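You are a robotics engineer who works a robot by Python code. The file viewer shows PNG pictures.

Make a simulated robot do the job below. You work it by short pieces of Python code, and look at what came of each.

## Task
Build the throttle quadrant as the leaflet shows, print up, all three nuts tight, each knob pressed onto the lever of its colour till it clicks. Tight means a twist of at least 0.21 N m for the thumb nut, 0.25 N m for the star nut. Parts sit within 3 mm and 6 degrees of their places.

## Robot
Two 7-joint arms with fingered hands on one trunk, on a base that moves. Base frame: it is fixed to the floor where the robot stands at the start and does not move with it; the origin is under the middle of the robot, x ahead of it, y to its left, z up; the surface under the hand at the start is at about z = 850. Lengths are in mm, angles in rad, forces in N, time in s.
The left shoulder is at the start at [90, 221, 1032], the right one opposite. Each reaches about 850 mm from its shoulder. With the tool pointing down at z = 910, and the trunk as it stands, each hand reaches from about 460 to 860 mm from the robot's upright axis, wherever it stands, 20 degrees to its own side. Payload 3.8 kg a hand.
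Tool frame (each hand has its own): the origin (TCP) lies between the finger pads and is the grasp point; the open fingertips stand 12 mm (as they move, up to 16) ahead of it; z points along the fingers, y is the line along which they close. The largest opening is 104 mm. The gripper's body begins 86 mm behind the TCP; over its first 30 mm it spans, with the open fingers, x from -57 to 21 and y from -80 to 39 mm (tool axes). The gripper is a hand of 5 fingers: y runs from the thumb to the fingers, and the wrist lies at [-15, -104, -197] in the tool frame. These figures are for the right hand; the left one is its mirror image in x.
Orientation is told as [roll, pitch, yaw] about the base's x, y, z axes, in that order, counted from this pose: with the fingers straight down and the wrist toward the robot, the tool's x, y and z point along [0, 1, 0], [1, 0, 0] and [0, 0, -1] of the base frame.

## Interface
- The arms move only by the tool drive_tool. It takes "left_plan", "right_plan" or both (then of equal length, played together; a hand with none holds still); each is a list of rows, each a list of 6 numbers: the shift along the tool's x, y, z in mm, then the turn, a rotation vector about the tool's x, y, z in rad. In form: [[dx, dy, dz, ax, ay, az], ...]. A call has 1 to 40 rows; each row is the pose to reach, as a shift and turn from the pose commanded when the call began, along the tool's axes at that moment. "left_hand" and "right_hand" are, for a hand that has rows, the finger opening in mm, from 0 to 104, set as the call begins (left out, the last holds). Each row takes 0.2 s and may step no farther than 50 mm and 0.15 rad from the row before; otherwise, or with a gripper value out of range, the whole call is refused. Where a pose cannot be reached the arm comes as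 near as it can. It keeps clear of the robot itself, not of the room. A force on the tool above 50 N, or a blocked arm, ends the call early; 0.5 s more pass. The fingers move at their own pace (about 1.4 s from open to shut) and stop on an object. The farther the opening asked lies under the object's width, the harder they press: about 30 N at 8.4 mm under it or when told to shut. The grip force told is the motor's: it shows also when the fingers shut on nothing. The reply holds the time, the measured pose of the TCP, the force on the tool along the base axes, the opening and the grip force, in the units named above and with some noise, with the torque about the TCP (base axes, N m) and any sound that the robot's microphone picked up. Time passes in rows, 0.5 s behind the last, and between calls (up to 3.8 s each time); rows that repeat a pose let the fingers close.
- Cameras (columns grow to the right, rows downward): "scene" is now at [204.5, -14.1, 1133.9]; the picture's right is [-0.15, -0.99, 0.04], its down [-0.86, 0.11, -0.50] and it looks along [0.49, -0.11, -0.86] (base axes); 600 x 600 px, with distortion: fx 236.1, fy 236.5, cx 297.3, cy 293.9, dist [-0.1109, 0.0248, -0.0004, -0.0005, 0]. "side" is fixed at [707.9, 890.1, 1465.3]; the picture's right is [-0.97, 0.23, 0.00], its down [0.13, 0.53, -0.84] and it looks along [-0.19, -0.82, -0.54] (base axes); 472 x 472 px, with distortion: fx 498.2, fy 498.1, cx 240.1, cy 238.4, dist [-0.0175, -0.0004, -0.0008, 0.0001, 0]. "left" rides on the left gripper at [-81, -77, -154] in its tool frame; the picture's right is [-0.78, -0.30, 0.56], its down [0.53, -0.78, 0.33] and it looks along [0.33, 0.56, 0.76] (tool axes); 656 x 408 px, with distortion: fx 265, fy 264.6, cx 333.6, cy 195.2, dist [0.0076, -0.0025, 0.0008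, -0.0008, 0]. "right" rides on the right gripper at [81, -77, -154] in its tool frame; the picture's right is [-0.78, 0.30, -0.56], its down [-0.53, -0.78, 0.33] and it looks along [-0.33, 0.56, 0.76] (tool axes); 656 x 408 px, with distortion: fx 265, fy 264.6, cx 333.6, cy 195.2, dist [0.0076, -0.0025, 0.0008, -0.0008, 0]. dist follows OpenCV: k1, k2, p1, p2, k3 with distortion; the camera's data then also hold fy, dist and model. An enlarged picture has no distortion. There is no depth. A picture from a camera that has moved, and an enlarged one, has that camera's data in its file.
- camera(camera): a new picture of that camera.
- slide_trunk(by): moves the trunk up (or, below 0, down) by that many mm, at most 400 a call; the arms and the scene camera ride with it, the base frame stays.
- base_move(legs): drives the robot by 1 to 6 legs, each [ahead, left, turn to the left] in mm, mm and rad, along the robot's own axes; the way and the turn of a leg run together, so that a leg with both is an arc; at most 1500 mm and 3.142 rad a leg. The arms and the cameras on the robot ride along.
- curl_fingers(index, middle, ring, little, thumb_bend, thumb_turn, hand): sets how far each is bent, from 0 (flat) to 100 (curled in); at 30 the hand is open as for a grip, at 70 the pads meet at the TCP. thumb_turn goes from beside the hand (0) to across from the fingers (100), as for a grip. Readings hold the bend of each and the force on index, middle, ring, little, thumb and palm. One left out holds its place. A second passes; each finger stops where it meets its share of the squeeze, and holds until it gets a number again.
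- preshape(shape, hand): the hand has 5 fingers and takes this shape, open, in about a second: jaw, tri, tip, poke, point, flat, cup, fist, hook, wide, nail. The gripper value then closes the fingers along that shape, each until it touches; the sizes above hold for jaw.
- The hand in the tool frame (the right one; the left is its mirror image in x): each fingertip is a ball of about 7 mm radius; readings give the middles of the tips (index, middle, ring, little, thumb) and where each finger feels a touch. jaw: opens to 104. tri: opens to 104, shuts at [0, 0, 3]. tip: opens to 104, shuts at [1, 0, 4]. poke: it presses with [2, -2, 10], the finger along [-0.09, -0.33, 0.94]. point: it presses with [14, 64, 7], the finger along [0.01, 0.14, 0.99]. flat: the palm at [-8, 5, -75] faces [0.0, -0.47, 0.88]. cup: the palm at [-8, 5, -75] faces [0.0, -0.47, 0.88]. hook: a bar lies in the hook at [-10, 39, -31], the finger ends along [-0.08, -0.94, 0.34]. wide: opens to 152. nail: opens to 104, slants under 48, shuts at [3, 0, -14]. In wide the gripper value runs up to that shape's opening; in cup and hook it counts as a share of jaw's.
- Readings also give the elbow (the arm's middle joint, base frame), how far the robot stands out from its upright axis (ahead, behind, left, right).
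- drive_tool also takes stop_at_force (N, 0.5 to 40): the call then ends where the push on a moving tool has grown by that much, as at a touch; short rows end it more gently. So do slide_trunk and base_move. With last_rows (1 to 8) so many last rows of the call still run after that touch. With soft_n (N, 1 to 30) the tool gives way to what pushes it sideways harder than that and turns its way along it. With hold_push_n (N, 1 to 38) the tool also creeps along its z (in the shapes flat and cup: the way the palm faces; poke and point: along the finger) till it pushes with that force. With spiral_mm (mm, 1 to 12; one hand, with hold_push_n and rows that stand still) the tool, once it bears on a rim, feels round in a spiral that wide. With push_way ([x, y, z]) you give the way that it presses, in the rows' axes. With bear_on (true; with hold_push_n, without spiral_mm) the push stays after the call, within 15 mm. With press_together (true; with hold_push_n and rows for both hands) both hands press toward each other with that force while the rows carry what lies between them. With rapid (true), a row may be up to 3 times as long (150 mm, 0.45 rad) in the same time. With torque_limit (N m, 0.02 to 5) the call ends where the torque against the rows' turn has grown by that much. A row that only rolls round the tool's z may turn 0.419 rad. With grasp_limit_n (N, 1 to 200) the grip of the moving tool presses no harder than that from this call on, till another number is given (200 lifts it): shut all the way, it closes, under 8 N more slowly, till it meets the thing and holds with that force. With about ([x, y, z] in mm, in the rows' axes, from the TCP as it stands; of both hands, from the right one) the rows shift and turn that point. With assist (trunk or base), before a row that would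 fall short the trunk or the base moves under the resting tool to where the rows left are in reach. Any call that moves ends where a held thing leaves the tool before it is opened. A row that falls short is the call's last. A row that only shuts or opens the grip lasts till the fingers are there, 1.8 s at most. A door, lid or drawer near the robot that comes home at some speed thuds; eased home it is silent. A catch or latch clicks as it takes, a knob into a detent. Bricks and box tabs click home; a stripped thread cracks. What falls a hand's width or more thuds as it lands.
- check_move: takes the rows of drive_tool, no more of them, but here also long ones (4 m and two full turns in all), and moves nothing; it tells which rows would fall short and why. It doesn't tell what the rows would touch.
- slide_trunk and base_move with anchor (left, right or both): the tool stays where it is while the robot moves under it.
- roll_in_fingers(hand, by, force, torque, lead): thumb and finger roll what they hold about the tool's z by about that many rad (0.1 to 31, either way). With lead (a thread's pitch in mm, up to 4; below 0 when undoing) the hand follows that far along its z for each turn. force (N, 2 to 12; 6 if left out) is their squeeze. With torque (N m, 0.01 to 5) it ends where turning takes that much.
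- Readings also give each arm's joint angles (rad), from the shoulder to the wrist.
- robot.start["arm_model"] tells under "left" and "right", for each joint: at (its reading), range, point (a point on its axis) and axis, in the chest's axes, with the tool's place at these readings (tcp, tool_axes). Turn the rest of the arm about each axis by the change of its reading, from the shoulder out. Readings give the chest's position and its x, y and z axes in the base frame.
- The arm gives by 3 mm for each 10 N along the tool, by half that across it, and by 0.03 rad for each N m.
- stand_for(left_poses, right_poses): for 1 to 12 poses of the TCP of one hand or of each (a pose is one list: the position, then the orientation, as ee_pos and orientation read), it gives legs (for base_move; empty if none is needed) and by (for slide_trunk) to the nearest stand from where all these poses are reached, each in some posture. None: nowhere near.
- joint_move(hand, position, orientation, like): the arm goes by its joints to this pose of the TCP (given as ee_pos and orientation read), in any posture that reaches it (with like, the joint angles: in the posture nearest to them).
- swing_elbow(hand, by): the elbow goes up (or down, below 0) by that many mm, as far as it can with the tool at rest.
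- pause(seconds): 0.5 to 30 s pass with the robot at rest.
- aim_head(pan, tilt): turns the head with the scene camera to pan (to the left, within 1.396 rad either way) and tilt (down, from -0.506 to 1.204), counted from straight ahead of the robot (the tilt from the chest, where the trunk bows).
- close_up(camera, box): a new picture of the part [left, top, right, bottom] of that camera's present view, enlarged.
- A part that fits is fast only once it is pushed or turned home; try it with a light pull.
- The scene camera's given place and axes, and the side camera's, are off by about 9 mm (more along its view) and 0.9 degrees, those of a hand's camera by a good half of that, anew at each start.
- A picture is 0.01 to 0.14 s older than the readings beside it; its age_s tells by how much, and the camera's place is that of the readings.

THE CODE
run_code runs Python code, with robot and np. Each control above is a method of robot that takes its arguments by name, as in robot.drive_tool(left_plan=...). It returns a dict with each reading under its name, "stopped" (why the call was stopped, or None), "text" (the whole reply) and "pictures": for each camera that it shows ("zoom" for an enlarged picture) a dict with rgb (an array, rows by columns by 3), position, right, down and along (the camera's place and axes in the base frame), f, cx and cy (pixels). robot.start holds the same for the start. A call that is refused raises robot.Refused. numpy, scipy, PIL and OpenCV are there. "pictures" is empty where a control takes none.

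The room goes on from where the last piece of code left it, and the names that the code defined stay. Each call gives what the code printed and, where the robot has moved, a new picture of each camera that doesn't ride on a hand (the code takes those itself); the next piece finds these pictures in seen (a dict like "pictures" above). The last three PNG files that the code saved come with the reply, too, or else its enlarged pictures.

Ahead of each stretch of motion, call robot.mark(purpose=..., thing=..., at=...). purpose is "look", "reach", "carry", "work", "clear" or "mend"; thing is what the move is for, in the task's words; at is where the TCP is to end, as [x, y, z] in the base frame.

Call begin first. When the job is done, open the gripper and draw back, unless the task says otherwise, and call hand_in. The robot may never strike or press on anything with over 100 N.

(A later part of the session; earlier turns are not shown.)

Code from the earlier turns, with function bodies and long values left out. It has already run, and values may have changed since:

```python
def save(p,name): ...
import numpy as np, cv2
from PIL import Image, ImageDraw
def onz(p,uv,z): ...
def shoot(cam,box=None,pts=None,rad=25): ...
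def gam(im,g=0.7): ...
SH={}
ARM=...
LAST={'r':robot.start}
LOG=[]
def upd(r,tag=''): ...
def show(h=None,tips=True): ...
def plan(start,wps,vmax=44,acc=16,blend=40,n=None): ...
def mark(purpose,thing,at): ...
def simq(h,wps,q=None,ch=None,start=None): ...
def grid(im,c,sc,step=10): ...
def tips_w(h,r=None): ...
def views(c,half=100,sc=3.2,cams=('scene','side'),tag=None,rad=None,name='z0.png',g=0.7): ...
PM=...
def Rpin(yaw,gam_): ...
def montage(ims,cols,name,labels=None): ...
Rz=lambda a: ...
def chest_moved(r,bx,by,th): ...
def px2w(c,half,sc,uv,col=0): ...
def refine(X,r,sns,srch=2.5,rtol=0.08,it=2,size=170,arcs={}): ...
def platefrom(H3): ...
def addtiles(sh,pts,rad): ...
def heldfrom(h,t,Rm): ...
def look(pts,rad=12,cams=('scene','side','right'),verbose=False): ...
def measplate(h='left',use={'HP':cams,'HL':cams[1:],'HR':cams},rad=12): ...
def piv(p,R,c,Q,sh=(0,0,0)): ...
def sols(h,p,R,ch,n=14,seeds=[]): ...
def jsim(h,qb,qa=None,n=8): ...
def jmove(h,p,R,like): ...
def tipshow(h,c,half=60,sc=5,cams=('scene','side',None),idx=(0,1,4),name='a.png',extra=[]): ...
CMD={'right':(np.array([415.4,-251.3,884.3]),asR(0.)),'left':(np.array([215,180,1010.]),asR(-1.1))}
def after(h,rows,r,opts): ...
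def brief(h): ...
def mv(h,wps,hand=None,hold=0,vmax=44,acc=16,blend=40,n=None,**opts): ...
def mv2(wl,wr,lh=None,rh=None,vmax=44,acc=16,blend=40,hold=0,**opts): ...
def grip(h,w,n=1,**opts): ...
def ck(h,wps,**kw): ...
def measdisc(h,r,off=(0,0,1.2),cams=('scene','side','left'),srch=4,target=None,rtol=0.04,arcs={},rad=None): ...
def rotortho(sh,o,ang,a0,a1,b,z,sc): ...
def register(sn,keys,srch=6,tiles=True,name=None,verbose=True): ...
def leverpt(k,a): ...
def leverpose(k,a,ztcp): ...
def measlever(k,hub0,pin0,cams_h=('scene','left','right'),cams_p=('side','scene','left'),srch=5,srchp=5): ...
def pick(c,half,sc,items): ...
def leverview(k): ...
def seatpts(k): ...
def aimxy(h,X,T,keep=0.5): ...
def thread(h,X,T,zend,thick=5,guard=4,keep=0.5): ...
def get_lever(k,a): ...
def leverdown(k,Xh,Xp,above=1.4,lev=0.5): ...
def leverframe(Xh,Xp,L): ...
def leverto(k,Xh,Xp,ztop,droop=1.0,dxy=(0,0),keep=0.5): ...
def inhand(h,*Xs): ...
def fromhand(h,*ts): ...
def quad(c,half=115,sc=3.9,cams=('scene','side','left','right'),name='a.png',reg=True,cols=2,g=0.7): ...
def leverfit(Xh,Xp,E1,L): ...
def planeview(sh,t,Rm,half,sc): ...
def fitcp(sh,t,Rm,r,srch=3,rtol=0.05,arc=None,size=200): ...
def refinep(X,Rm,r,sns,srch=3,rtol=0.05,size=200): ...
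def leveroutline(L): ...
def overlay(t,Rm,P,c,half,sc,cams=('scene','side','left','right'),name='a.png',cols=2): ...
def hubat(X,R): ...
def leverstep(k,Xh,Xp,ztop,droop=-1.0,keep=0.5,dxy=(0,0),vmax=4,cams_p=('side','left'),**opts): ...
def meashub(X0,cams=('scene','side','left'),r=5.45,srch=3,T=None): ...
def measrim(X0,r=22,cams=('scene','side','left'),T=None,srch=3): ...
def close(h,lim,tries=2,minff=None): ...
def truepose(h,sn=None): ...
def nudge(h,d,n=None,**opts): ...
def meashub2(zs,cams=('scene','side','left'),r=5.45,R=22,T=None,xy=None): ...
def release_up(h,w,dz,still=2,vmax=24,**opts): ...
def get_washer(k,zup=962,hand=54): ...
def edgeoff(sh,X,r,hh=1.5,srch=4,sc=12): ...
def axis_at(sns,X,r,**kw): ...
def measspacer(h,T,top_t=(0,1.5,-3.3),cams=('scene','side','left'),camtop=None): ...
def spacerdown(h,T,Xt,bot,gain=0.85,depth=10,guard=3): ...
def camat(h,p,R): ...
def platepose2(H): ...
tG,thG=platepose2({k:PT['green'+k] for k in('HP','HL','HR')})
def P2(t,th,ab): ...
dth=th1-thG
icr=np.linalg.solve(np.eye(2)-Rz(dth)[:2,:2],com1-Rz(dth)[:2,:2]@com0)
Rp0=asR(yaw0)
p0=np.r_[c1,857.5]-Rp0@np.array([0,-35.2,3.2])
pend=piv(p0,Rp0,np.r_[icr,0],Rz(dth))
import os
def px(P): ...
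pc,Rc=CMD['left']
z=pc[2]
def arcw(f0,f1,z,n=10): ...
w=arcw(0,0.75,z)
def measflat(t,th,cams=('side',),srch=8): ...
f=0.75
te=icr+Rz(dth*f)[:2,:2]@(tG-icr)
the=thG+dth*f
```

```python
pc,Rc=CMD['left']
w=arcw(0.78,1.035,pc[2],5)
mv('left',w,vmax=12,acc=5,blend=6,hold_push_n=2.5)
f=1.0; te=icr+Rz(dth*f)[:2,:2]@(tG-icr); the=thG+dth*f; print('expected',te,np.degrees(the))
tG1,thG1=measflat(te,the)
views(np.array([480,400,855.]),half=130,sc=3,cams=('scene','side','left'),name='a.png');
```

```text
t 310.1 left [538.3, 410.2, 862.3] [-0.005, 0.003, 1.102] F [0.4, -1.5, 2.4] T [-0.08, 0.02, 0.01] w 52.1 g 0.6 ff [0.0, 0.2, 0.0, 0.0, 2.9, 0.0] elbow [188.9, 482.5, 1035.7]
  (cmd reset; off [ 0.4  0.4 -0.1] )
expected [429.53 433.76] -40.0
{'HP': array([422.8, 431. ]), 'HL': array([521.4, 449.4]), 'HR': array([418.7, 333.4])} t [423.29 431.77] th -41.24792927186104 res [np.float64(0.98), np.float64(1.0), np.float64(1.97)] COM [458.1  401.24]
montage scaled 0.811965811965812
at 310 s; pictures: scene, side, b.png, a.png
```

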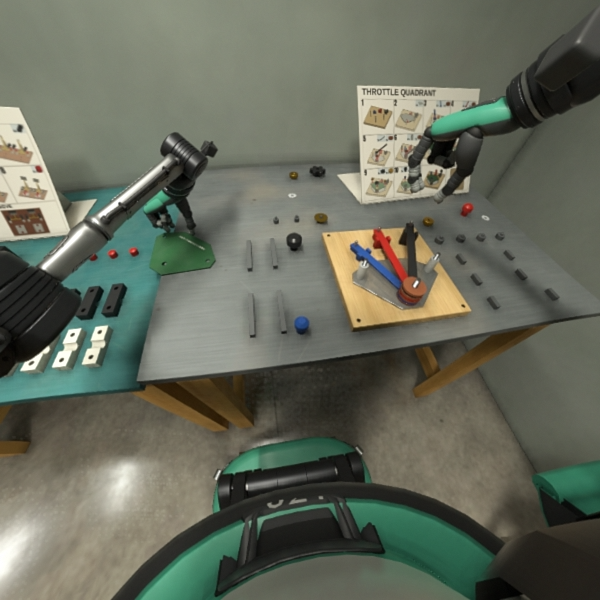

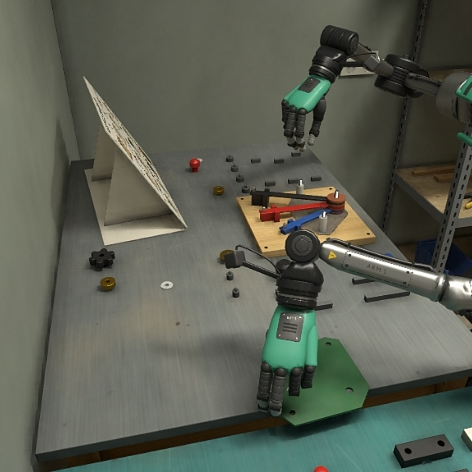

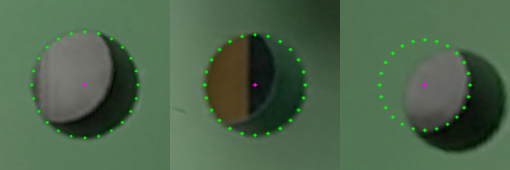

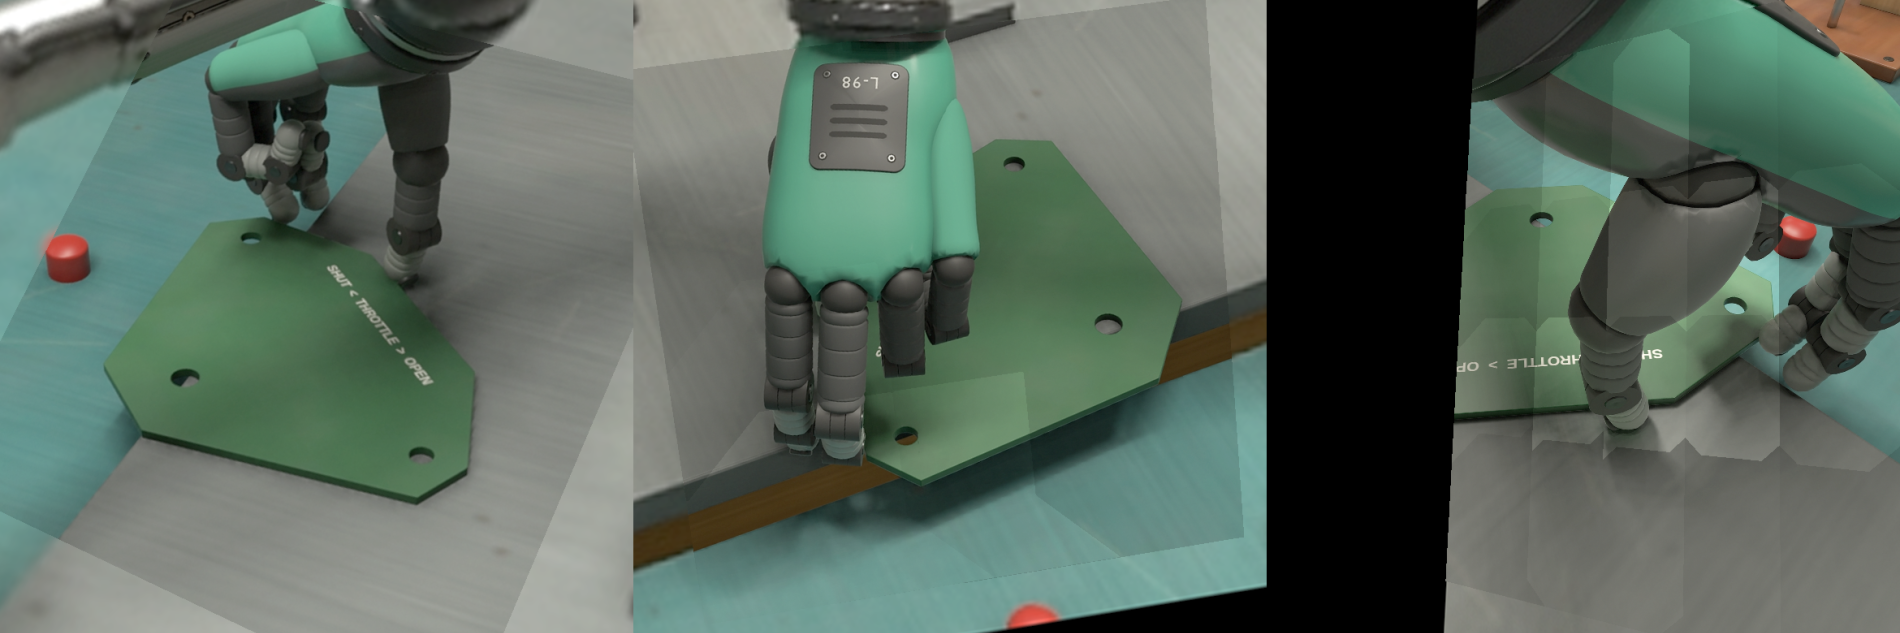

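```python
tG1,thG1=measflat(np.array([422.8,431.]),np.radians(-41.3),srch=4)
for i,(tag,r) in enumerate(LOG):
    if r.get('t') and 70<r['t']<135:
        print(i,r['t'],tag,r['left_shape'],r['left_ee_pos'],r['left_orientation'],'F',r['left_ft_force'],'bend',r['left_bend'],'ff',r['left_finger forces'],'tips',[r['left_fingertips'][k] for k in(0,1,4)],(r.get('stopped') or '')[:40])
```

```text
1, 16.5, 0.0] tips [[-5.6, 70.7, -3.8], [10.5, 69.8, -3.1], [0.3, -70.1, -3.6]] 
35 72.4 rel left wide [772.9, 441.6, 850.3] [0.005, 0.025, 0.028] F [-1.1, 1.0, -0.7] bend [23.0, 24.0, 24.0, 25.0, 0.0, 99.0] ff [7.6, 4.7, 2.5, 0.1, 14.4, 0.0] tips [[-5.6, 70.7, -3.8], [11.6, 70.3, -1.3], [-0.5, -69.9, -3.7]] 
36 74.1 rel left wide [773.2, 442.9, 853.2] [0.002, 0.022, 0.03] F [0.7, 0.3, 2.2] bend [28.0, 28.0, 25.0, 30.0, 6.0, 98.0] ff [1.4, 0.2, 0.1, 0.0, 1.8, 0.0] tips [[-5.9, 64.4, -1.3], [11.1, 63.2, 1.1], [1.5, -64.8, -2.8]] 
37 76.0 rel left wide [772.7, 442.4, 864.9] [0.001, 0.02, 0.032] F [0.0, 0.5, 0.7] bend [24.0, 24.0, 22.0, 15.0, 0.0, 100.0] ff [0.0, 0.0, 0.1, 0.0, 0.1, 0.1] tips [[-5.6, 69.0, -3.7], [11.7, 70.2, -3.0], [0.3, -70.1, -3.9]] 
38 78.0  wide [771.8, 441.3, 977.3] [0.0, 0.014, 0.029] F [0.3, 0.2, 0.0] bend [24.0, 24.0, 22.0, 15.0, 0.0, 100.0] ff [0.0, 0.0, 0.0, 0.0, 0.1, 0.0] tips [[-5.6, 69.0, -3.7], [11.7, 70.2, -3.0], [0.3, -70.1, -3.9]] 
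39 81.1 go left wide [674.6, 469.4, 900.0] [0.001, -0.89, -0.368] F [0.2, 0.0, 1.2] bend [53.0, 53.0, 53.0, 52.0, 53.0, 100.0] ff [0.0, 0.0, 0.1, 0.1, 0.1, 0.0] tips [[-5.9, 29.1, 3.7], [10.7, 29.5, 3.6], [0.2, -30.0, 2.7]] 
40 82.3  fingers [674.8, 469.5, 900.1] [0.001, -0.886, -0.369] F [0.1, 0.4, 0.4] bend [73.0, 73.0, 73.0, 71.0, 55.0, 100.0] ff [0.1, 0.1, 0.0, 0.0, 0.0, 0.1] tips [[-5.6, 2.9, -2.3], [10.1, 5.7, -5.2], [0.4, -29.8, 2.9]] 
41 83.8 go left fingers [687.6, 462.2, 867.3] [0.002, -0.897, -0.367] F [-1.0, -0.5, 0.5] bend [78.0, 78.0, 86.0, 84.0, 57.0, 100.0] ff [0.0, 0.0, 0.0, 0.0, 0.0, 0.1] tips [[-3.9, -10.2, -9.7], [10.5, -7.4, -11.8], [0.4, -31.6, 3.0]] 
42 86.7 go left fingers [735.5, 445.4, 864.1] [0.002, -0.886, -0.369] F [0.1, 0.0, 0.2] bend [78.0, 78.0, 99.0, 95.0, 57.0, 100.0] ff [0.0, 0.0, 0.0, 0.0, 0.2, 0.0] tips [[-3.9, -10.2, -9.7], [10.5, -7.4, -11.8], [0.4, -31.6, 3.0]] 
43 87.9 go left fingers [741.3, 442.6, 865.0] [0.0, -0.888, -0.367] F [-0.1, 0.4, 0.7] bend [78.0, 78.0, 100.0, 100.0, 55.0, 100.0] ff [0.0, 0.0, 0.0, 0.1, 0.0, 0.1] tips [[-3.9, -10.2, -9.7], [10.5, -7.4, -11.8], [-0.1, -37.1, 5.4]] 
44 89.0  fingers [740.9, 442.7, 865.4] [-0.003, -0.894, -0.364] F [-0.6, 1.4, 0.3] bend [76.0, 78.0, 100.0, 100.0, 62.0, 100.0] ff [15.4, 6.2, 0.1, 0.0, 19.6, 0.0] tips [[-5.1, -4.3, -7.4], [10.0, -6.4, -11.6], [-0.8, -18.5, 2.2]] 
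45 89.8  fingers [740.8, 442.5, 865.3] [-0.001, -0.893, -0.366] F [-1.0, 0.8, 0.6] bend [76.0, 78.0, 100.0, 100.0, 62.0, 100.0] ff [14.7, 7.0, 0.0, 0.0, 19.7, 0.1] tips [[-5.1, -4.3, -7.4], [9.3, -6.1, -11.0], [-0.8, -18.5, 2.2]] 
46 91.0  fingers [741.2, 442.6, 864.7] [0.002, -0.886, -0.369] F [0.1, 0.4, -0.1] bend [76.0, 78.0, 100.0, 100.0, 58.0, 100.0] ff [0.1, 0.1, 0.1, 0.0, 0.0, 0.0] tips [[-5.1, -4.3, -7.4], [10.0, -7.8, -11.8], [0.2, -32.3, 2.6]] 
47 92.3  fingers [742.0, 444.0, 867.4] [0.004, -0.886, -0.369] F [-0.5, 0.5, -0.2] bend [76.0, 78.0, 100.0, 100.0, 58.0, 100.0] ff [0.1, 0.0, 0.0, 0.0, 0.1, 0.1] tips [[-5.1, -4.3, -7.4], [10.0, -7.8, -11.8], [1.2, -30.7, 2.5]] 
48 94.7 go left fingers [759.9, 441.0, 861.5] [-0.002, -0.987, -0.364] F [0.2, -1.0, 1.0] bend [76.0, 78.0, 100.0, 100.0, 58.0, 100.0] ff [0.0, 1.3, 0.1, 0.0, 0.4, 0.0] tips [[-5.1, -4.3, -7.4], [10.2, -7.2, -11.5], [1.2, -30.7, 2.5]] 
49 95.7  fingers [759.6, 441.1, 861.6] [0.002, -0.994, -0.369] F [-1.1, -0.1, 0.9] bend [76.0, 77.0, 100.0, 100.0, 68.0, 100.0] ff [0.1, 8.1, 0.0, 0.0, 7.5, 0.0] tips [[-5.1, -4.3, -7.4], [10.2, -5.6, -10.8], [1.4, -28.1, 4.8]] 
50 98.1 go left fingers [761.4, 439.7, 881.8] [-0.002, -0.989, -0.365] F [-0.1, -1.4, 0.2] bend [76.0, 79.0, 100.0, 100.0, 68.0, 100.0] ff [0.1, 4.6, 0.0, 0.0, 5.0, 0.0] tips [[-5.1, -4.3, -7.4], [9.7, -9.9, -13.1], [0.9, -27.5, 4.9]] 
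51 99.9 go left fingers [760.8, 442.1, 887.2] [-0.001, -1.102, -0.366] F [-0.6, -0.8, -1.3] bend [76.0, 78.0, 100.0, 100.0, 67.0, 100.0] ff [0.1, 0.1, 0.0, 0.0, 1.0, 0.0] tips [[-5.1, -4.3, -7.4], [9.8, -7.1, -11.8], [0.7, -22.1, 3.3]] stopped in row 7 (left hand): the held t
52 101.5  fingers [760.5, 442.6, 887.0] [0.002, -1.1, -0.367] F [0.4, -0.7, 0.1] bend [76.0, 77.0, 100.0, 100.0, 64.0, 100.0] ff [2.2, 8.7, 0.0, 0.0, 12.2, 0.0] tips [[-4.1, -1.9, -7.2], [9.7, -4.1, -9.5], [-1.2, -17.2, 3.3]] 
53 103.8 go left fingers [755.7, 443.3, 902.8] [0.001, -1.201, -0.363] F [0.9, -0.5, -1.2] bend [76.0, 77.0, 100.0, 100.0, 64.0, 100.0] ff [2.7, 7.4, 0.0, 0.1, 11.9, 0.1] tips [[-4.1, -1.9, -7.2], [10.1, -4.9, -10.1], [-1.2, -17.2, 3.3]] 
54 104.7  fingers [755.7, 443.4, 902.7] [0.001, -1.201, -0.365] F [1.1, 1.2, -1.7] bend [76.0, 77.0, 100.0, 100.0, 68.0, 100.0] ff [2.8, 8.3, 0.1, 0.1, 13.0, 0.0] tips [[-5.2, -1.7, -7.1], [9.9, -5.0, -10.5], [-2.6, -17.4, 4.4]] 
55 107.4 go left fingers [726.8, 411.4, 1012.7] [1.047, -1.337, -1.667] F [-0.6, -0.1, -1.3] bend [76.0, 77.0, 100.0, 100.0, 68.0, 100.0] ff [3.2, 7.7, 0.0, 0.0, 12.8, 0.0] tips [[-5.2, -1.7, -7.1], [9.9, -5.0, -10.5], [-2.6, -17.4, 4.4]] 
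56 109.7  fingers [347.4, 546.4, 1013.8] [1.053, -1.338, -1.425] F [0.8, 0.2, -0.8] bend [76.0, 77.0, 100.0, 100.0, 68.0, 100.0] ff [3.2, 7.6, 0.0, 0.0, 12.7, 0.0] tips [[-5.2, -1.7, -7.1], [9.9, -5.0, -10.5], [-2.6, -17.4, 4.4]] 
57 114.4 go left fingers [256.4, -37.6, 959.9] [1.033, -1.338, -1.458] F [-0.1, -0.5, -1.8] bend [76.0, 77.0, 100.0, 100.0, 68.0, 100.0] ff [3.2, 7.5, 0.0, 0.0, 12.6, 0.0] tips [[-5.2, -1.7, -7.1], [9.9, -5.0, -10.5], [-2.6, -17.4, 4.4]] 
58 115.6 go left fingers [257.1, -36.4, 944.1] [1.201, -1.253, -1.652] F [-0.2, 0.0, -1.9] bend [76.0, 77.0, 100.0, 100.0, 68.0, 100.0] ff [3.3, 7.3, 0.0, 0.0, 12.5, 0.0] tips [[-5.2, -1.7, -7.1], [9.9, -5.0, -10.5], [-2.8, -17.0, 4.1]] 
59 116.5 go left fingers [253.2, -37.7, 940.1] [1.213, -1.246, -1.657] F [-0.5, -0.1, -1.8] bend [76.0, 77.0, 100.0, 100.0, 68.0, 100.0] ff [3.2, 7.3, 0.1, 0.0, 12.4, 0.0] tips [[-5.2, -1.7, -7.1], [9.9, -5.0, -10.5], [-2.8, -17.0, 4.1]] 
60 118.3 rel left fingers [256.5, -38.1, 926.5] [1.178, -1.244, -1.613] F [-0.4, -0.8, -2.5] bend [76.0, 77.0, 100.0, 100.0, 68.0, 100.0] ff [3.3, 7.1, 0.1, 0.1, 12.4, 0.0] tips [[-5.2, -1.7, -7.1], [9.9, -5.0, -10.5], [-2.8, -17.0, 4.1]] 
61 119.6 go left fingers [255.1, -36.2, 912.5] [1.178, -1.244, -1.613] F [-1.1, -1.1, -2.2] bend [76.0, 77.0, 100.0, 100.0, 68.0, 100.0] ff [3.5, 7.3, 0.0, 0.0, 12.7, 0.0] tips [[-5.2, -1.7, -7.1], [9.9, -5.0, -10.5], [-2.8, -17.0, 4.1]] 
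62 120.9  fingers [255.5, -36.2, 911.2] [1.177, -1.243, -1.611] F [-0.6, 1.8, -4.6] bend [68.0, 67.0, 100.0, 100.0, 68.0, 100.0] ff [0.0, 0.0, 0.0, 0.0, 5.1, 0.1] tips [[-4.8, 12.3, 2.7], [10.9, 12.1, 2.9], [0.1, -14.1, 3.8]] 
63 124.1 go left fingers [232.4, -17.7, 900.4] [0.693, -1.116, -1.166] F [-0.5, 0.1, 0.5] bend [66.0, 67.0, 100.0, 100.0, 67.0, 100.0] ff [0.0, 0.1, 0.0, 0.1, 0.1, 0.0] tips [[-5.9, 11.8, 4.2], [10.9, 12.1, 2.9], [-0.7, -12.7, 2.8]] 
64 125.8 go left fingers [220.1, 31.4, 994.4] [0.509, -0.991, -1.007] F [0.4, -0.5, 0.1] bend [66.0, 67.0, 100.0, 100.0, 67.0, 100.0] ff [0.1, 0.1, 0.0, 0.1, 0.0, 0.0] tips [[-5.5, 12.9, 4.0], [10.9, 12.1, 2.9], [0.4, -12.1, 3.6]] 
65 129.0  fingers [214.1, 181.4, 1010.4] [0.002, -0.002, -1.104] F [0.1, -0.5, 0.3] bend [66.0, 67.0, 100.0, 100.0, 67.0, 100.0] ff [0.1, 0.1, 0.1, 0.0, 0.0, 0.0] tips [[-5.5, 12.9, 4.0], [10.9, 12.1, 2.9], [0.4, -12.1, 3.6]] 
66 129.9  fingers [214.2, 181.4, 1010.0] [0.002, -0.004, -1.104] F [0.3, -0.1, -0.4] bend [66.0, 67.0, 100.0, 100.0, 67.0, 100.0] ff [0.0, 0.0, 0.1, 0.0, 0.0, 0.0] tips [[-5.5, 12.9, 4.0], [10.9, 12.1, 2.9], [0.4, -12.1, 3.6]] 
67 132.8  fingers [216.8, 179.4, 1009.5] [0.002, -0.004, -1.104] F [0.0, -0.1, -0.7] bend [66.0, 67.0, 100.0, 100.0, 67.0, 100.0] ff [0.0, 0.1, 0.0, 0.0, 0.0, 0.0] tips [[-5.5, 12.9, 4.0], [10.9, 12.1, 2.9], [0.4, -12.1, 3.6]] 
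68 134.9 go right fingers [217.1, 179.5, 1009.6] [0.002, -0.004, -1.104] F [-0.5, 0.2, -0.4] bend [66.0, 67.0, 100.0, 100.0, 67.0, 100.0] ff [0.0, 0.0, 0.0, 0.0, 0.1, 0.0] tips [[-5.5, 12.9, 4.0], [10.9, 12.1, 2.9], [0.4, -12.1, 3.6]]
at 310 s; pictures: b.png
```

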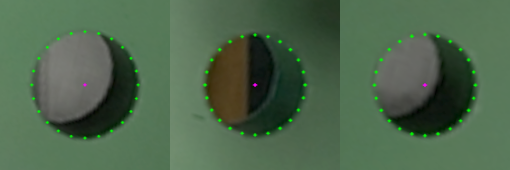

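```python
print(tG1,np.degrees(thG1))
yawk=thG1-np.radians(35); gk=np.radians(33.5); Rk=Rpin(yawk,gk); fw=np.array([np.cos(yawk),np.sin(yawk),0])
tk=P2(tG1,thG1,(18,33)); pk_=np.r_[tk,861.5]+6.7*fw; print('thumb',tk,'TCP',pk_,yawk)
pc,Rc=CMD['left']
W=[(pc+[3,0,30],Rc),(np.array([510,450,925.]),Rpin(0.2,np.radians(78))),(np.array([470,490,925.]),Rpin(-0.7,np.radians(56))),(pk_-60*fw+[0,0,22],Rpin(yawk,np.radians(36))),(pk_-42*fw+[0,0,4],Rk,0.5)]
def clear(h,W,step=2):
    pp,RR=plan(CMD[h],W); o=simq(h,W,start=CMD[h]); sg=1 if h=='right' else -1
    for i in list(range(0,len(pp),step))+[len(pp)-1]:
        p,R=pp[i],RR[i]; print(i,'tcp',p.round(),'wrist',(p+R@[-15*sg,-104,-197]).round(),'cam',(p+R@[81*sg,-77,-154]).round(),'err %.1f mg %.2f'%(o[i][0],o[i][1]),'elbow',o[i][2].round())
    print(o[-1][3].round(2))
clear('left',W); ck('left',W+[(pk_,Rk)]);
```

```text
[422.82 430.86] -41.28188769089484
thumb [458.12 443.78] TCP [459.71 437.28 861.5 ] -1.3313700998426494
0 tcp [539. 410. 870.] wrist [ 478.  325. 1067.] cam [ 576.  306. 1025.] err 0.0 mg 0.28 elbow [ 190.  483. 1043.]
2 tcp [536. 417. 898.] wrist [ 458.  337. 1091.] cam [ 553.  305. 1051.] err 0.0 mg 0.32 elbow [ 184.  517. 1058.]
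4 tcp [527. 428. 907.] wrist [ 420.  366. 1093.] cam [ 505.  311. 1055.] err 0.0 mg 0.46 elbow [ 161.  567. 1061.]
6 tcp [518. 440. 917.] wrist [ 388.  402. 1095.] cam [ 458.  328. 1058.] err 0.0 mg 0.64 elbow [ 132.  608. 1064.]
8 tcp [508. 452. 925.] wrist [ 361.  446. 1092.] cam [ 412.  356. 1058.] err 0.0 mg 0.78 elbow [  97.  642. 1065.]
10 tcp [497. 463. 925.] wrist [ 337.  500. 1076.] cam [ 367.  399. 1048.] err 0.0 mg 0.71 elbow [  55.  672. 1068.]
12 tcp [485. 475. 925.] wrist [ 325.  556. 1057.] cam [ 331.  450. 1034.] err 0.0 mg 0.73 elbow [  23.  688. 1076.]
14 tcp [474. 486. 925.] wrist [ 326.  609. 1037.] cam [ 308.  504. 1017.] err 0.0 mg 0.73 elbow [   9.  693. 1072.]
16 tcp [464. 491. 915.] wrist [ 342.  656. 1003.] cam [301. 557. 988.] err 0.0 mg 0.39 elbow [  14.  679. 1023.]
18 tcp [455. 493. 899.] wrist [371. 692. 959.] cam [308. 603. 951.] err 0.0 mg 0.46 elbow [ 46. 638. 973.]
20 tcp [447. 495. 885.] wrist [404. 711. 919.] cam [324. 638. 916.] err 0.0 mg 0.39 elbow [101. 594. 974.]
22 tcp [450. 478. 866.] wrist [412. 697. 888.] cam [331. 625. 886.] err 0.0 mg 0.31 elbow [120. 571. 975.]
22 tcp [450. 478. 866.] wrist [412. 697. 888.] cam [331. 625. 886.] err 0.0 mg 0.31 elbow [120. 571. 975.]
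[ 1.03  0.58 -0.35  0.51  2.26 -1.69 -1.76]
25 rows: every row is in reach
at 310 s; pictures: scene, side
```

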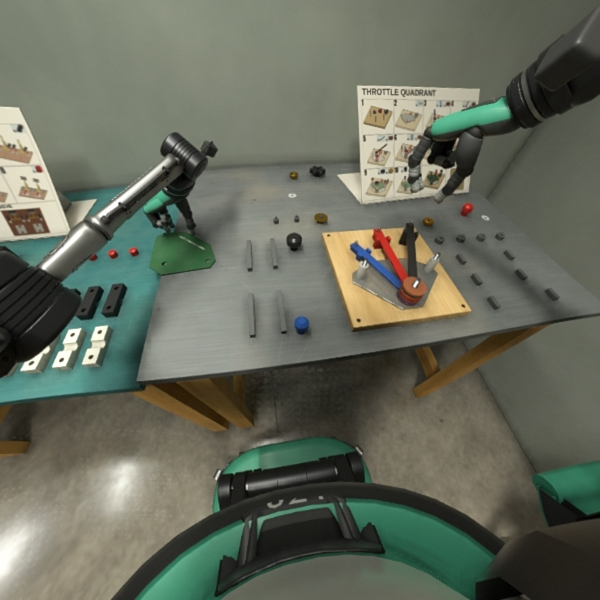

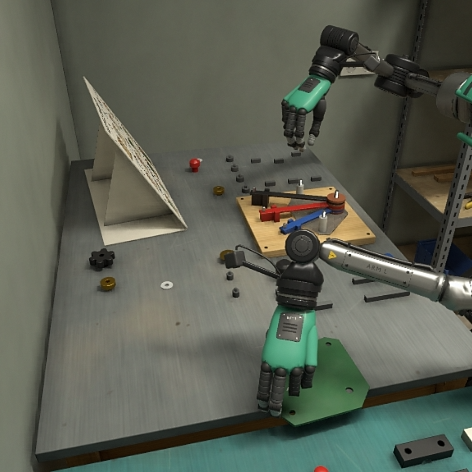

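```python
c=np.array([420,680,821.]); s=shoot('scene',pts=[c],rad=260); SH['tscene']=s
im=gam(s.ortho(c,280,1.7)); im2=gam(s.facing(c,280,1.7)[0])
s2=shoot('left',pts=[np.array([450,700,840.])],rad=250)
montage([grid(im,c,1.7,50),im2],2,'a.png')
save(robot.camera(camera='left')['pictures']['left'],'b.png')
```

```text
montage scaled 0.9978991596638656
at 310 s; pictures: a.png, b.png
```

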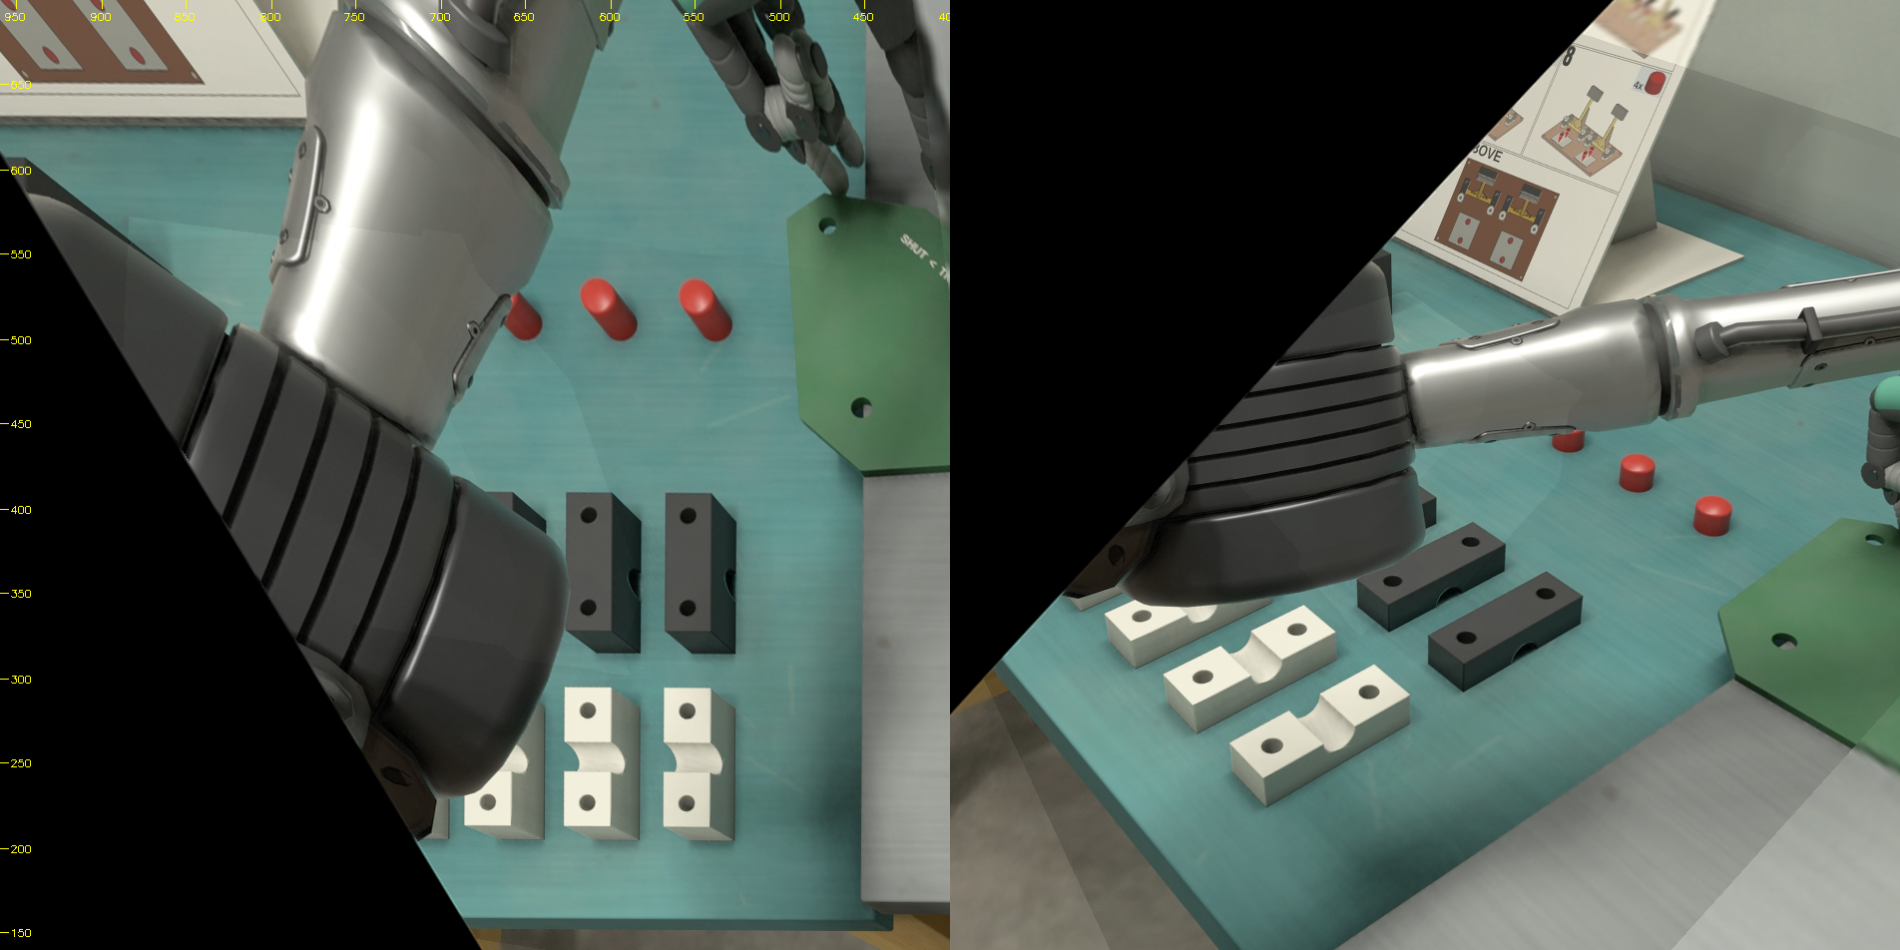

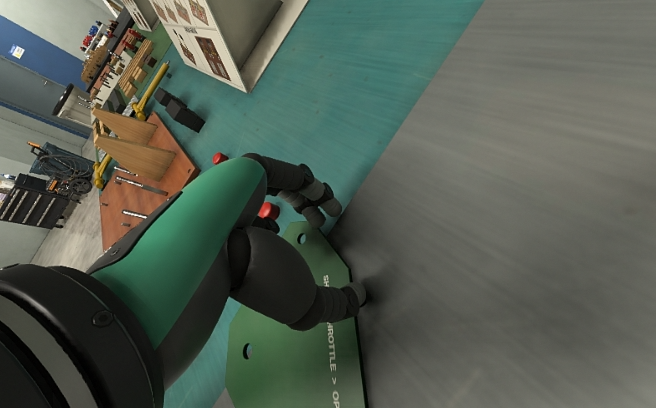

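```python
Pl=robot.camera(camera='left')['pictures']['left']
for nm,uv,z in [('corner',(199,172),840),('corner2',(157,112),840),('edge',(165,200),840),('wedge base',(172,150),840),('wedge base2',(160,181),840),('stud base',(168,194),840),('stud2 base',(147,217),840),('black',(200,130),821)]:
    print(nm,np.round(onz(Pl,np.array(uv,float),z)))
z=robot.close_up(camera='left',box=[80,80,260,260])['pictures']['zoom']['rgb']; Image.fromarray(z).save('b.png')
```

```text
corner [476. 692. 840.]
corner2 [ 481. 1026.  840.]
edge [401. 737. 840.]
wedge base [459. 826. 840.]
wedge base2 [408. 795. 840.]
stud base [411. 739. 840.]
stud2 base [355. 759. 840.]
black [516. 821. 821.]
at 310 s; pictures: b.png
```

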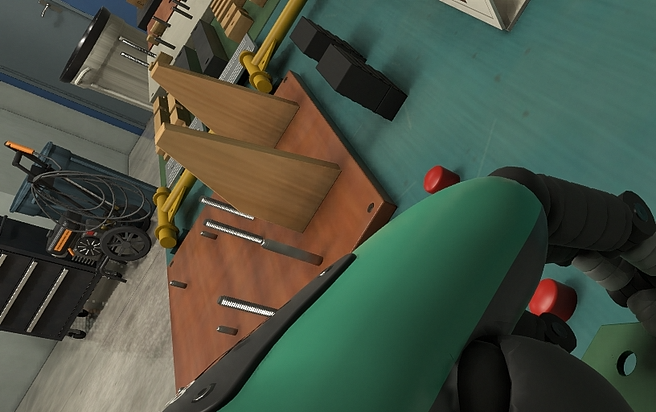

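```python
Z=robot.close_up(camera='left',box=[80,80,260,260])['pictures']['zoom']
def hgt(base,uvtop):
    o=np.array(Z['position']); d=onz(Z,np.array(uvtop,float),700)-o; s=((base-o)[:2]@d[:2])/(d[:2]@d[:2]); return o+s*d
for nm,uv,top in [('corner',(390,211),None),('corner far',(290,72),None),('edge',(352,258),None),('stud',(320,262),(207,224)),('wedge a',(340,168),(160,125)),('wedge b',(303,232),None),('stud2',(290,318),(220,300))]:
    X=onz(Z,np.array(uv,float),840.4); print(nm,X.round(), hgt(X,top).round() if top else '')
for uv in [(440,178),(552,297)]: print('peg',onz(Z,np.array(uv,float),830).round())
print(Z['position'])
print(sorted(os.listdir('pics'))[-12:])
```

```text
corner [474. 694. 840.] 
corner far [ 475. 1049.  840.] 
edge [433. 703. 840.] 
stud [409. 741. 840.] [409. 741. 908.]
wedge a [462. 802. 840.] [441. 796. 942.]
wedge b [407. 795. 840.] 
stud2 [367. 732. 840.] [367. 733. 882.]
peg [510. 683. 830.]
peg [510. 527. 830.]
[ 574.5  305.1 1016.7]
['994_zoom.json', '994_zoom.png', '995_zoom.json', '995_zoom.png', '996_zoom.json', '996_zoom.png', '997_zoom.json', '997_zoom.png', '998_zoom.json', '998_zoom.png', '999_zoom.json', '999_zoom.png']
at 310 s; pictures: 3148_zoom.png
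```

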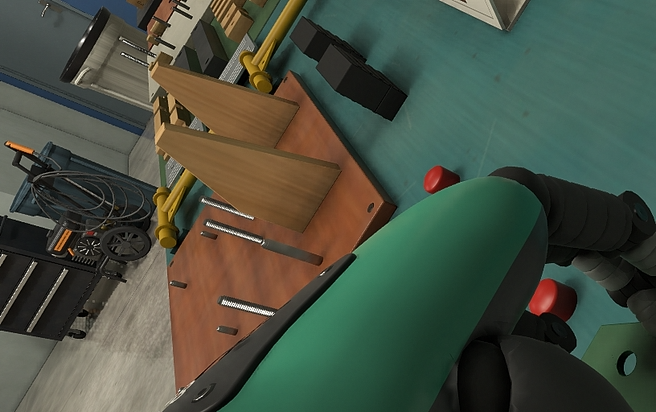

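```python
mark('reach','green plate',pk_)
W=[(pc+[3,0,30],Rc),(np.array([510,440,925.]),Rpin(0.2,np.radians(78))),(np.array([470,465,925.]),Rpin(-0.7,np.radians(56))),(pk_-38*fw+[0,0,42],Rpin(yawk,np.radians(36))),(pk_-36*fw+[0,0,8],Rk,0.4)]
clear('left',W,3)
mv('left',W,hand=52)
show('left')
tipshow('left',np.array([452,470,850.]),half=90,sc=3.5)
```

```text
0 tcp [539. 410. 870.] wrist [ 478.  325. 1067.] cam [ 576.  306. 1025.] err 0.0 mg 0.28 elbow [ 190.  483. 1043.]
3 tcp [532. 419. 902.] wrist [ 439.  347. 1092.] cam [ 531.  303. 1053.] err 0.0 mg 0.38 elbow [ 175.  541. 1060.]
6 tcp [518. 432. 917.] wrist [ 389.  393. 1095.] cam [ 460.  319. 1058.] err 0.0 mg 0.62 elbow [ 137.  603. 1064.]
9 tcp [503. 444. 925.] wrist [ 349.  456. 1086.] cam [ 391.  361. 1054.] err 0.0 mg 0.73 elbow [  85.  652. 1065.]
12 tcp [486. 455. 925.] wrist [ 325.  532. 1059.] cam [ 334.  426. 1035.] err 0.0 mg 0.70 elbow [  33.  684. 1072.]
15 tcp [470. 465. 924.] wrist [ 331.  605. 1028.] cam [ 304.  501. 1008.] err 0.0 mg 0.56 elbow [  13.  689. 1060.]
18 tcp [459. 470. 913.] wrist [370. 665. 976.] cam [310. 575. 968.] err 0.0 mg 0.45 elbow [ 41. 645. 980.]
21 tcp [451. 474. 894.] wrist [412. 692. 924.] cam [331. 619. 921.] err 0.0 mg 0.41 elbow [103. 587. 970.]
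23 tcp [451. 472. 870.] wrist [413. 691. 892.] cam [332. 619. 890.] err 0.0 mg 0.34 elbow [117. 571. 970.]
[ 1.    0.58 -0.33  0.56  2.25 -1.67 -1.74]
t 315.3 left [450.6, 472.6, 868.6] [0.008, -0.983, -1.339] F [-0.6, 0.3, 0.0] T [0.04, -0.03, -0.01] w 51.5 g 0.1 ff [0.0, 0.1, 0.0, 0.1, 0.1, 0.0] elbow [116.8, 580.6, 974.3]
  off cmd [-0.6  0.4 -0.9] [ 0.23 -0.2  -0.06]
t 315.3 stopped: None base [-147.7, 200.2, -0.0] chest [-124.8, 198.5, 1124.3]
  left [450.6, 472.6, 868.6] [0.008, -0.983, -1.339] F [-0.6, 0.3, 0.0] T [0.04, -0.03, -0.01] w 51.5 g 0.1 tri
   ff [0.0, 0.1, 0.0, 0.1, 0.1, 0.0] tips [[-8.8, 33.1, 3.9], [9.3, 33.8, 3.9], [25.0, -6.8, -55.3], [36.5, -8.4, -62.1], [0.2, -33.3, 2.3]] 
   q [1.03, 0.634, -0.531, 0.569, 2.44, -1.632, -1.775] elbow [116.8, 580.6, 974.3]
  > left joints allow a turn about the tool's z of: [0.0, -1.396]
at 315 s; pictures: scene, side, a.png
```

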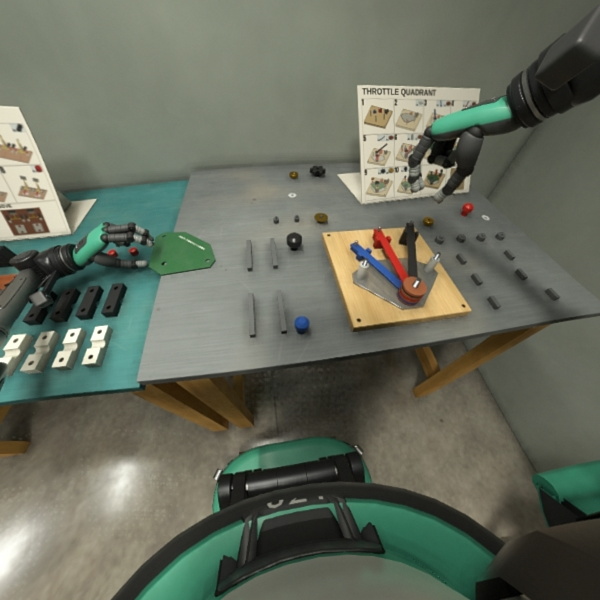

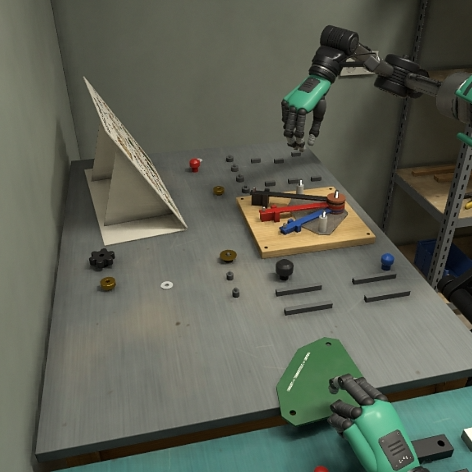

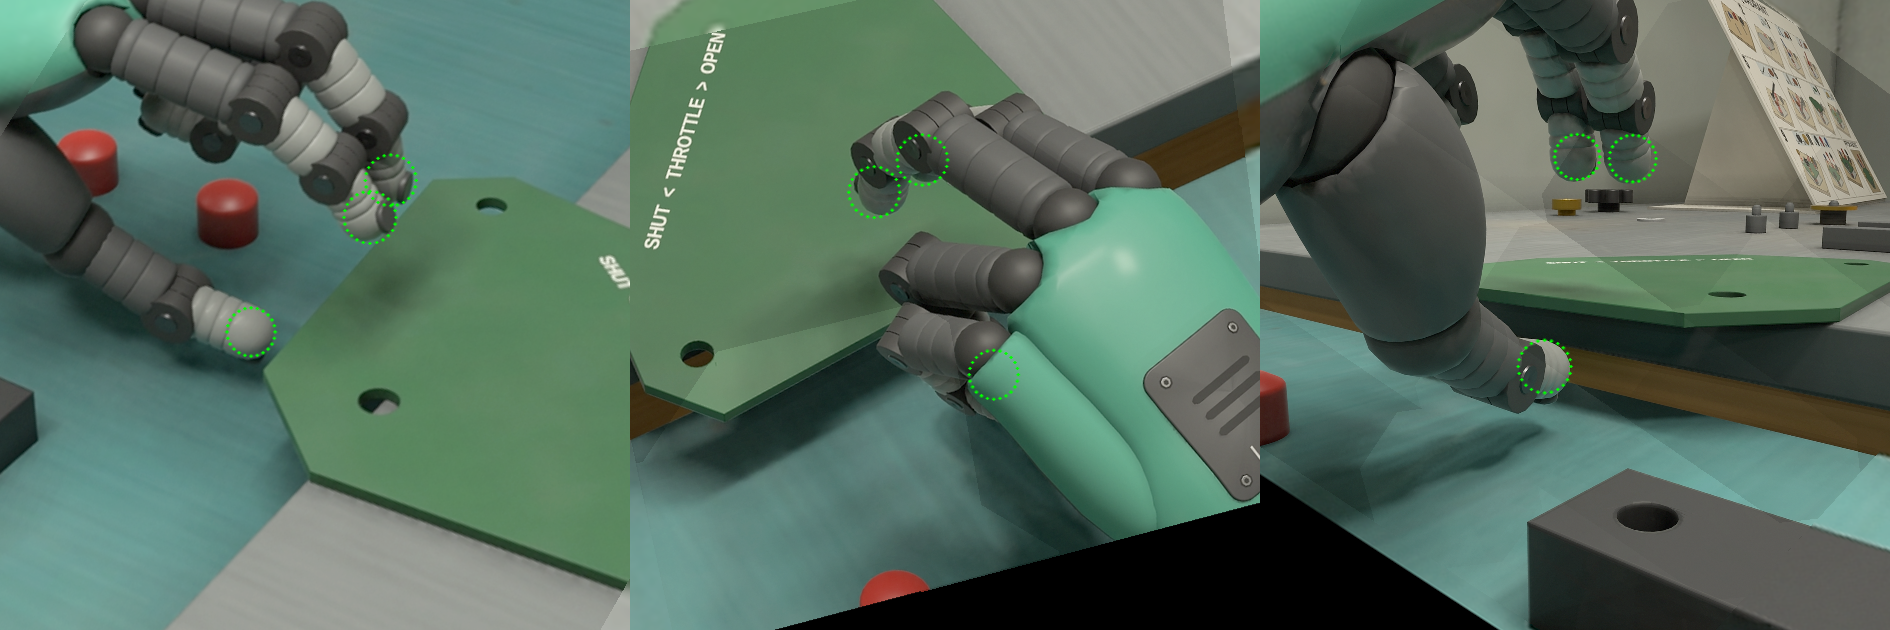

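```python
r=upd(robot.curl_fingers(hand='left',index=77,middle=78,ring=100,little=100),'curl'); show('left'); print(r['left_bend'])
print(ARM['left']['lo'],ARM['left']['hi'])
```

```text
t 316.6 stopped: None base [-147.7, 200.2, -0.0] chest [-124.8, 198.5, 1124.3]
  left [450.8, 472.7, 868.7] [0.007, -0.98, -1.339] F [0.2, -0.6, 0.0] T [-0.02, 0.02, 0.02] w 36.9 g 0.1 fingers
   ff [0.0, 0.1, 0.0, 0.0, 0.0, 0.0] tips [[-7.2, 17.7, 1.7], [11.0, 18.2, 0.8], [26.2, -9.6, -60.0], [36.0, -10.2, -66.9], [0.2, -33.3, 2.3]] 
   q [1.03, 0.635, -0.531, 0.571, 2.438, -1.63, -1.773] elbow [116.8, 580.6, 974.3]
  > left_mean force: [-0.08, 0.05, -0.11]
  > right_mean force: [0.12, -0.17, 0.08]
[63.0, 64.0, 99.0, 100.0, 52.0, 100.0]
[-1.15 -0.4  -2.57  0.03 -2.86 -2.01 -3.  ] [2.97 2.57 2.57 2.51 2.86 2.01 3.  ]
at 317 s; pictures: scene, side
```

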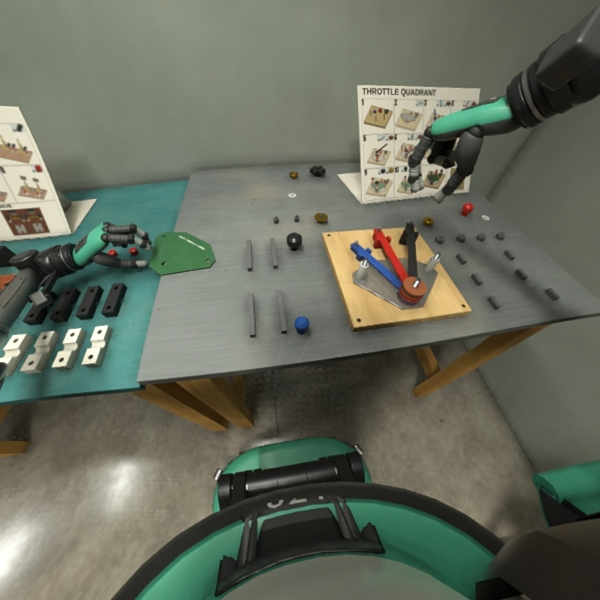

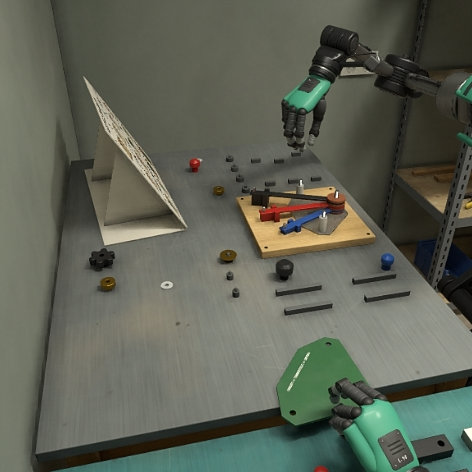

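```python
mv('left',[(pk_-26*fw+[0.5,0,5],Rk),(pk_-12*fw+[0.5,0,4.0],Rk)],vmax=5,acc=3,blend=6,grasp_limit_n=20)
print(LAST['r']['left_bend'],LAST['r']['left_fingertips']); print(tips_w('left'))
tipshow('left',np.array([456,455,850.]),half=60,sc=5.2)
```

```text
t 318.2 left [456.3, 448.5, 864.1] [0.007, -0.98, -1.339] F [-0.2, 0.1, 0.3] T [-0.03, -0.02, -0.02] w 14.0 g 0.1 ff [0.0, 0.0, 0.0, 0.1, 0.0, 0.1] elbow [111.2, 576.0, 968.1]
  off cmd [-1.1 -0.4 -1.4] [ 0.39 -0.13 -0.1 ]
[77.0, 78.0, 100.0, 100.0, 55.0, 100.0] [[-5.5, -6.4, -8.3], [9.8, -7.6, -12.1], [24.6, -10.5, -61.6], [36.3, -8.8, -67.2], [0.2, -33.3, 2.3]]
[[448.5  457.37 863.39]
 [462.46 464.69 864.57]
 [466.69 509.67 889.79]
 [477.18 516.02 894.36]
 [452.69 464.74 835.16]]
at 318 s; pictures: scene, side, a.png
```

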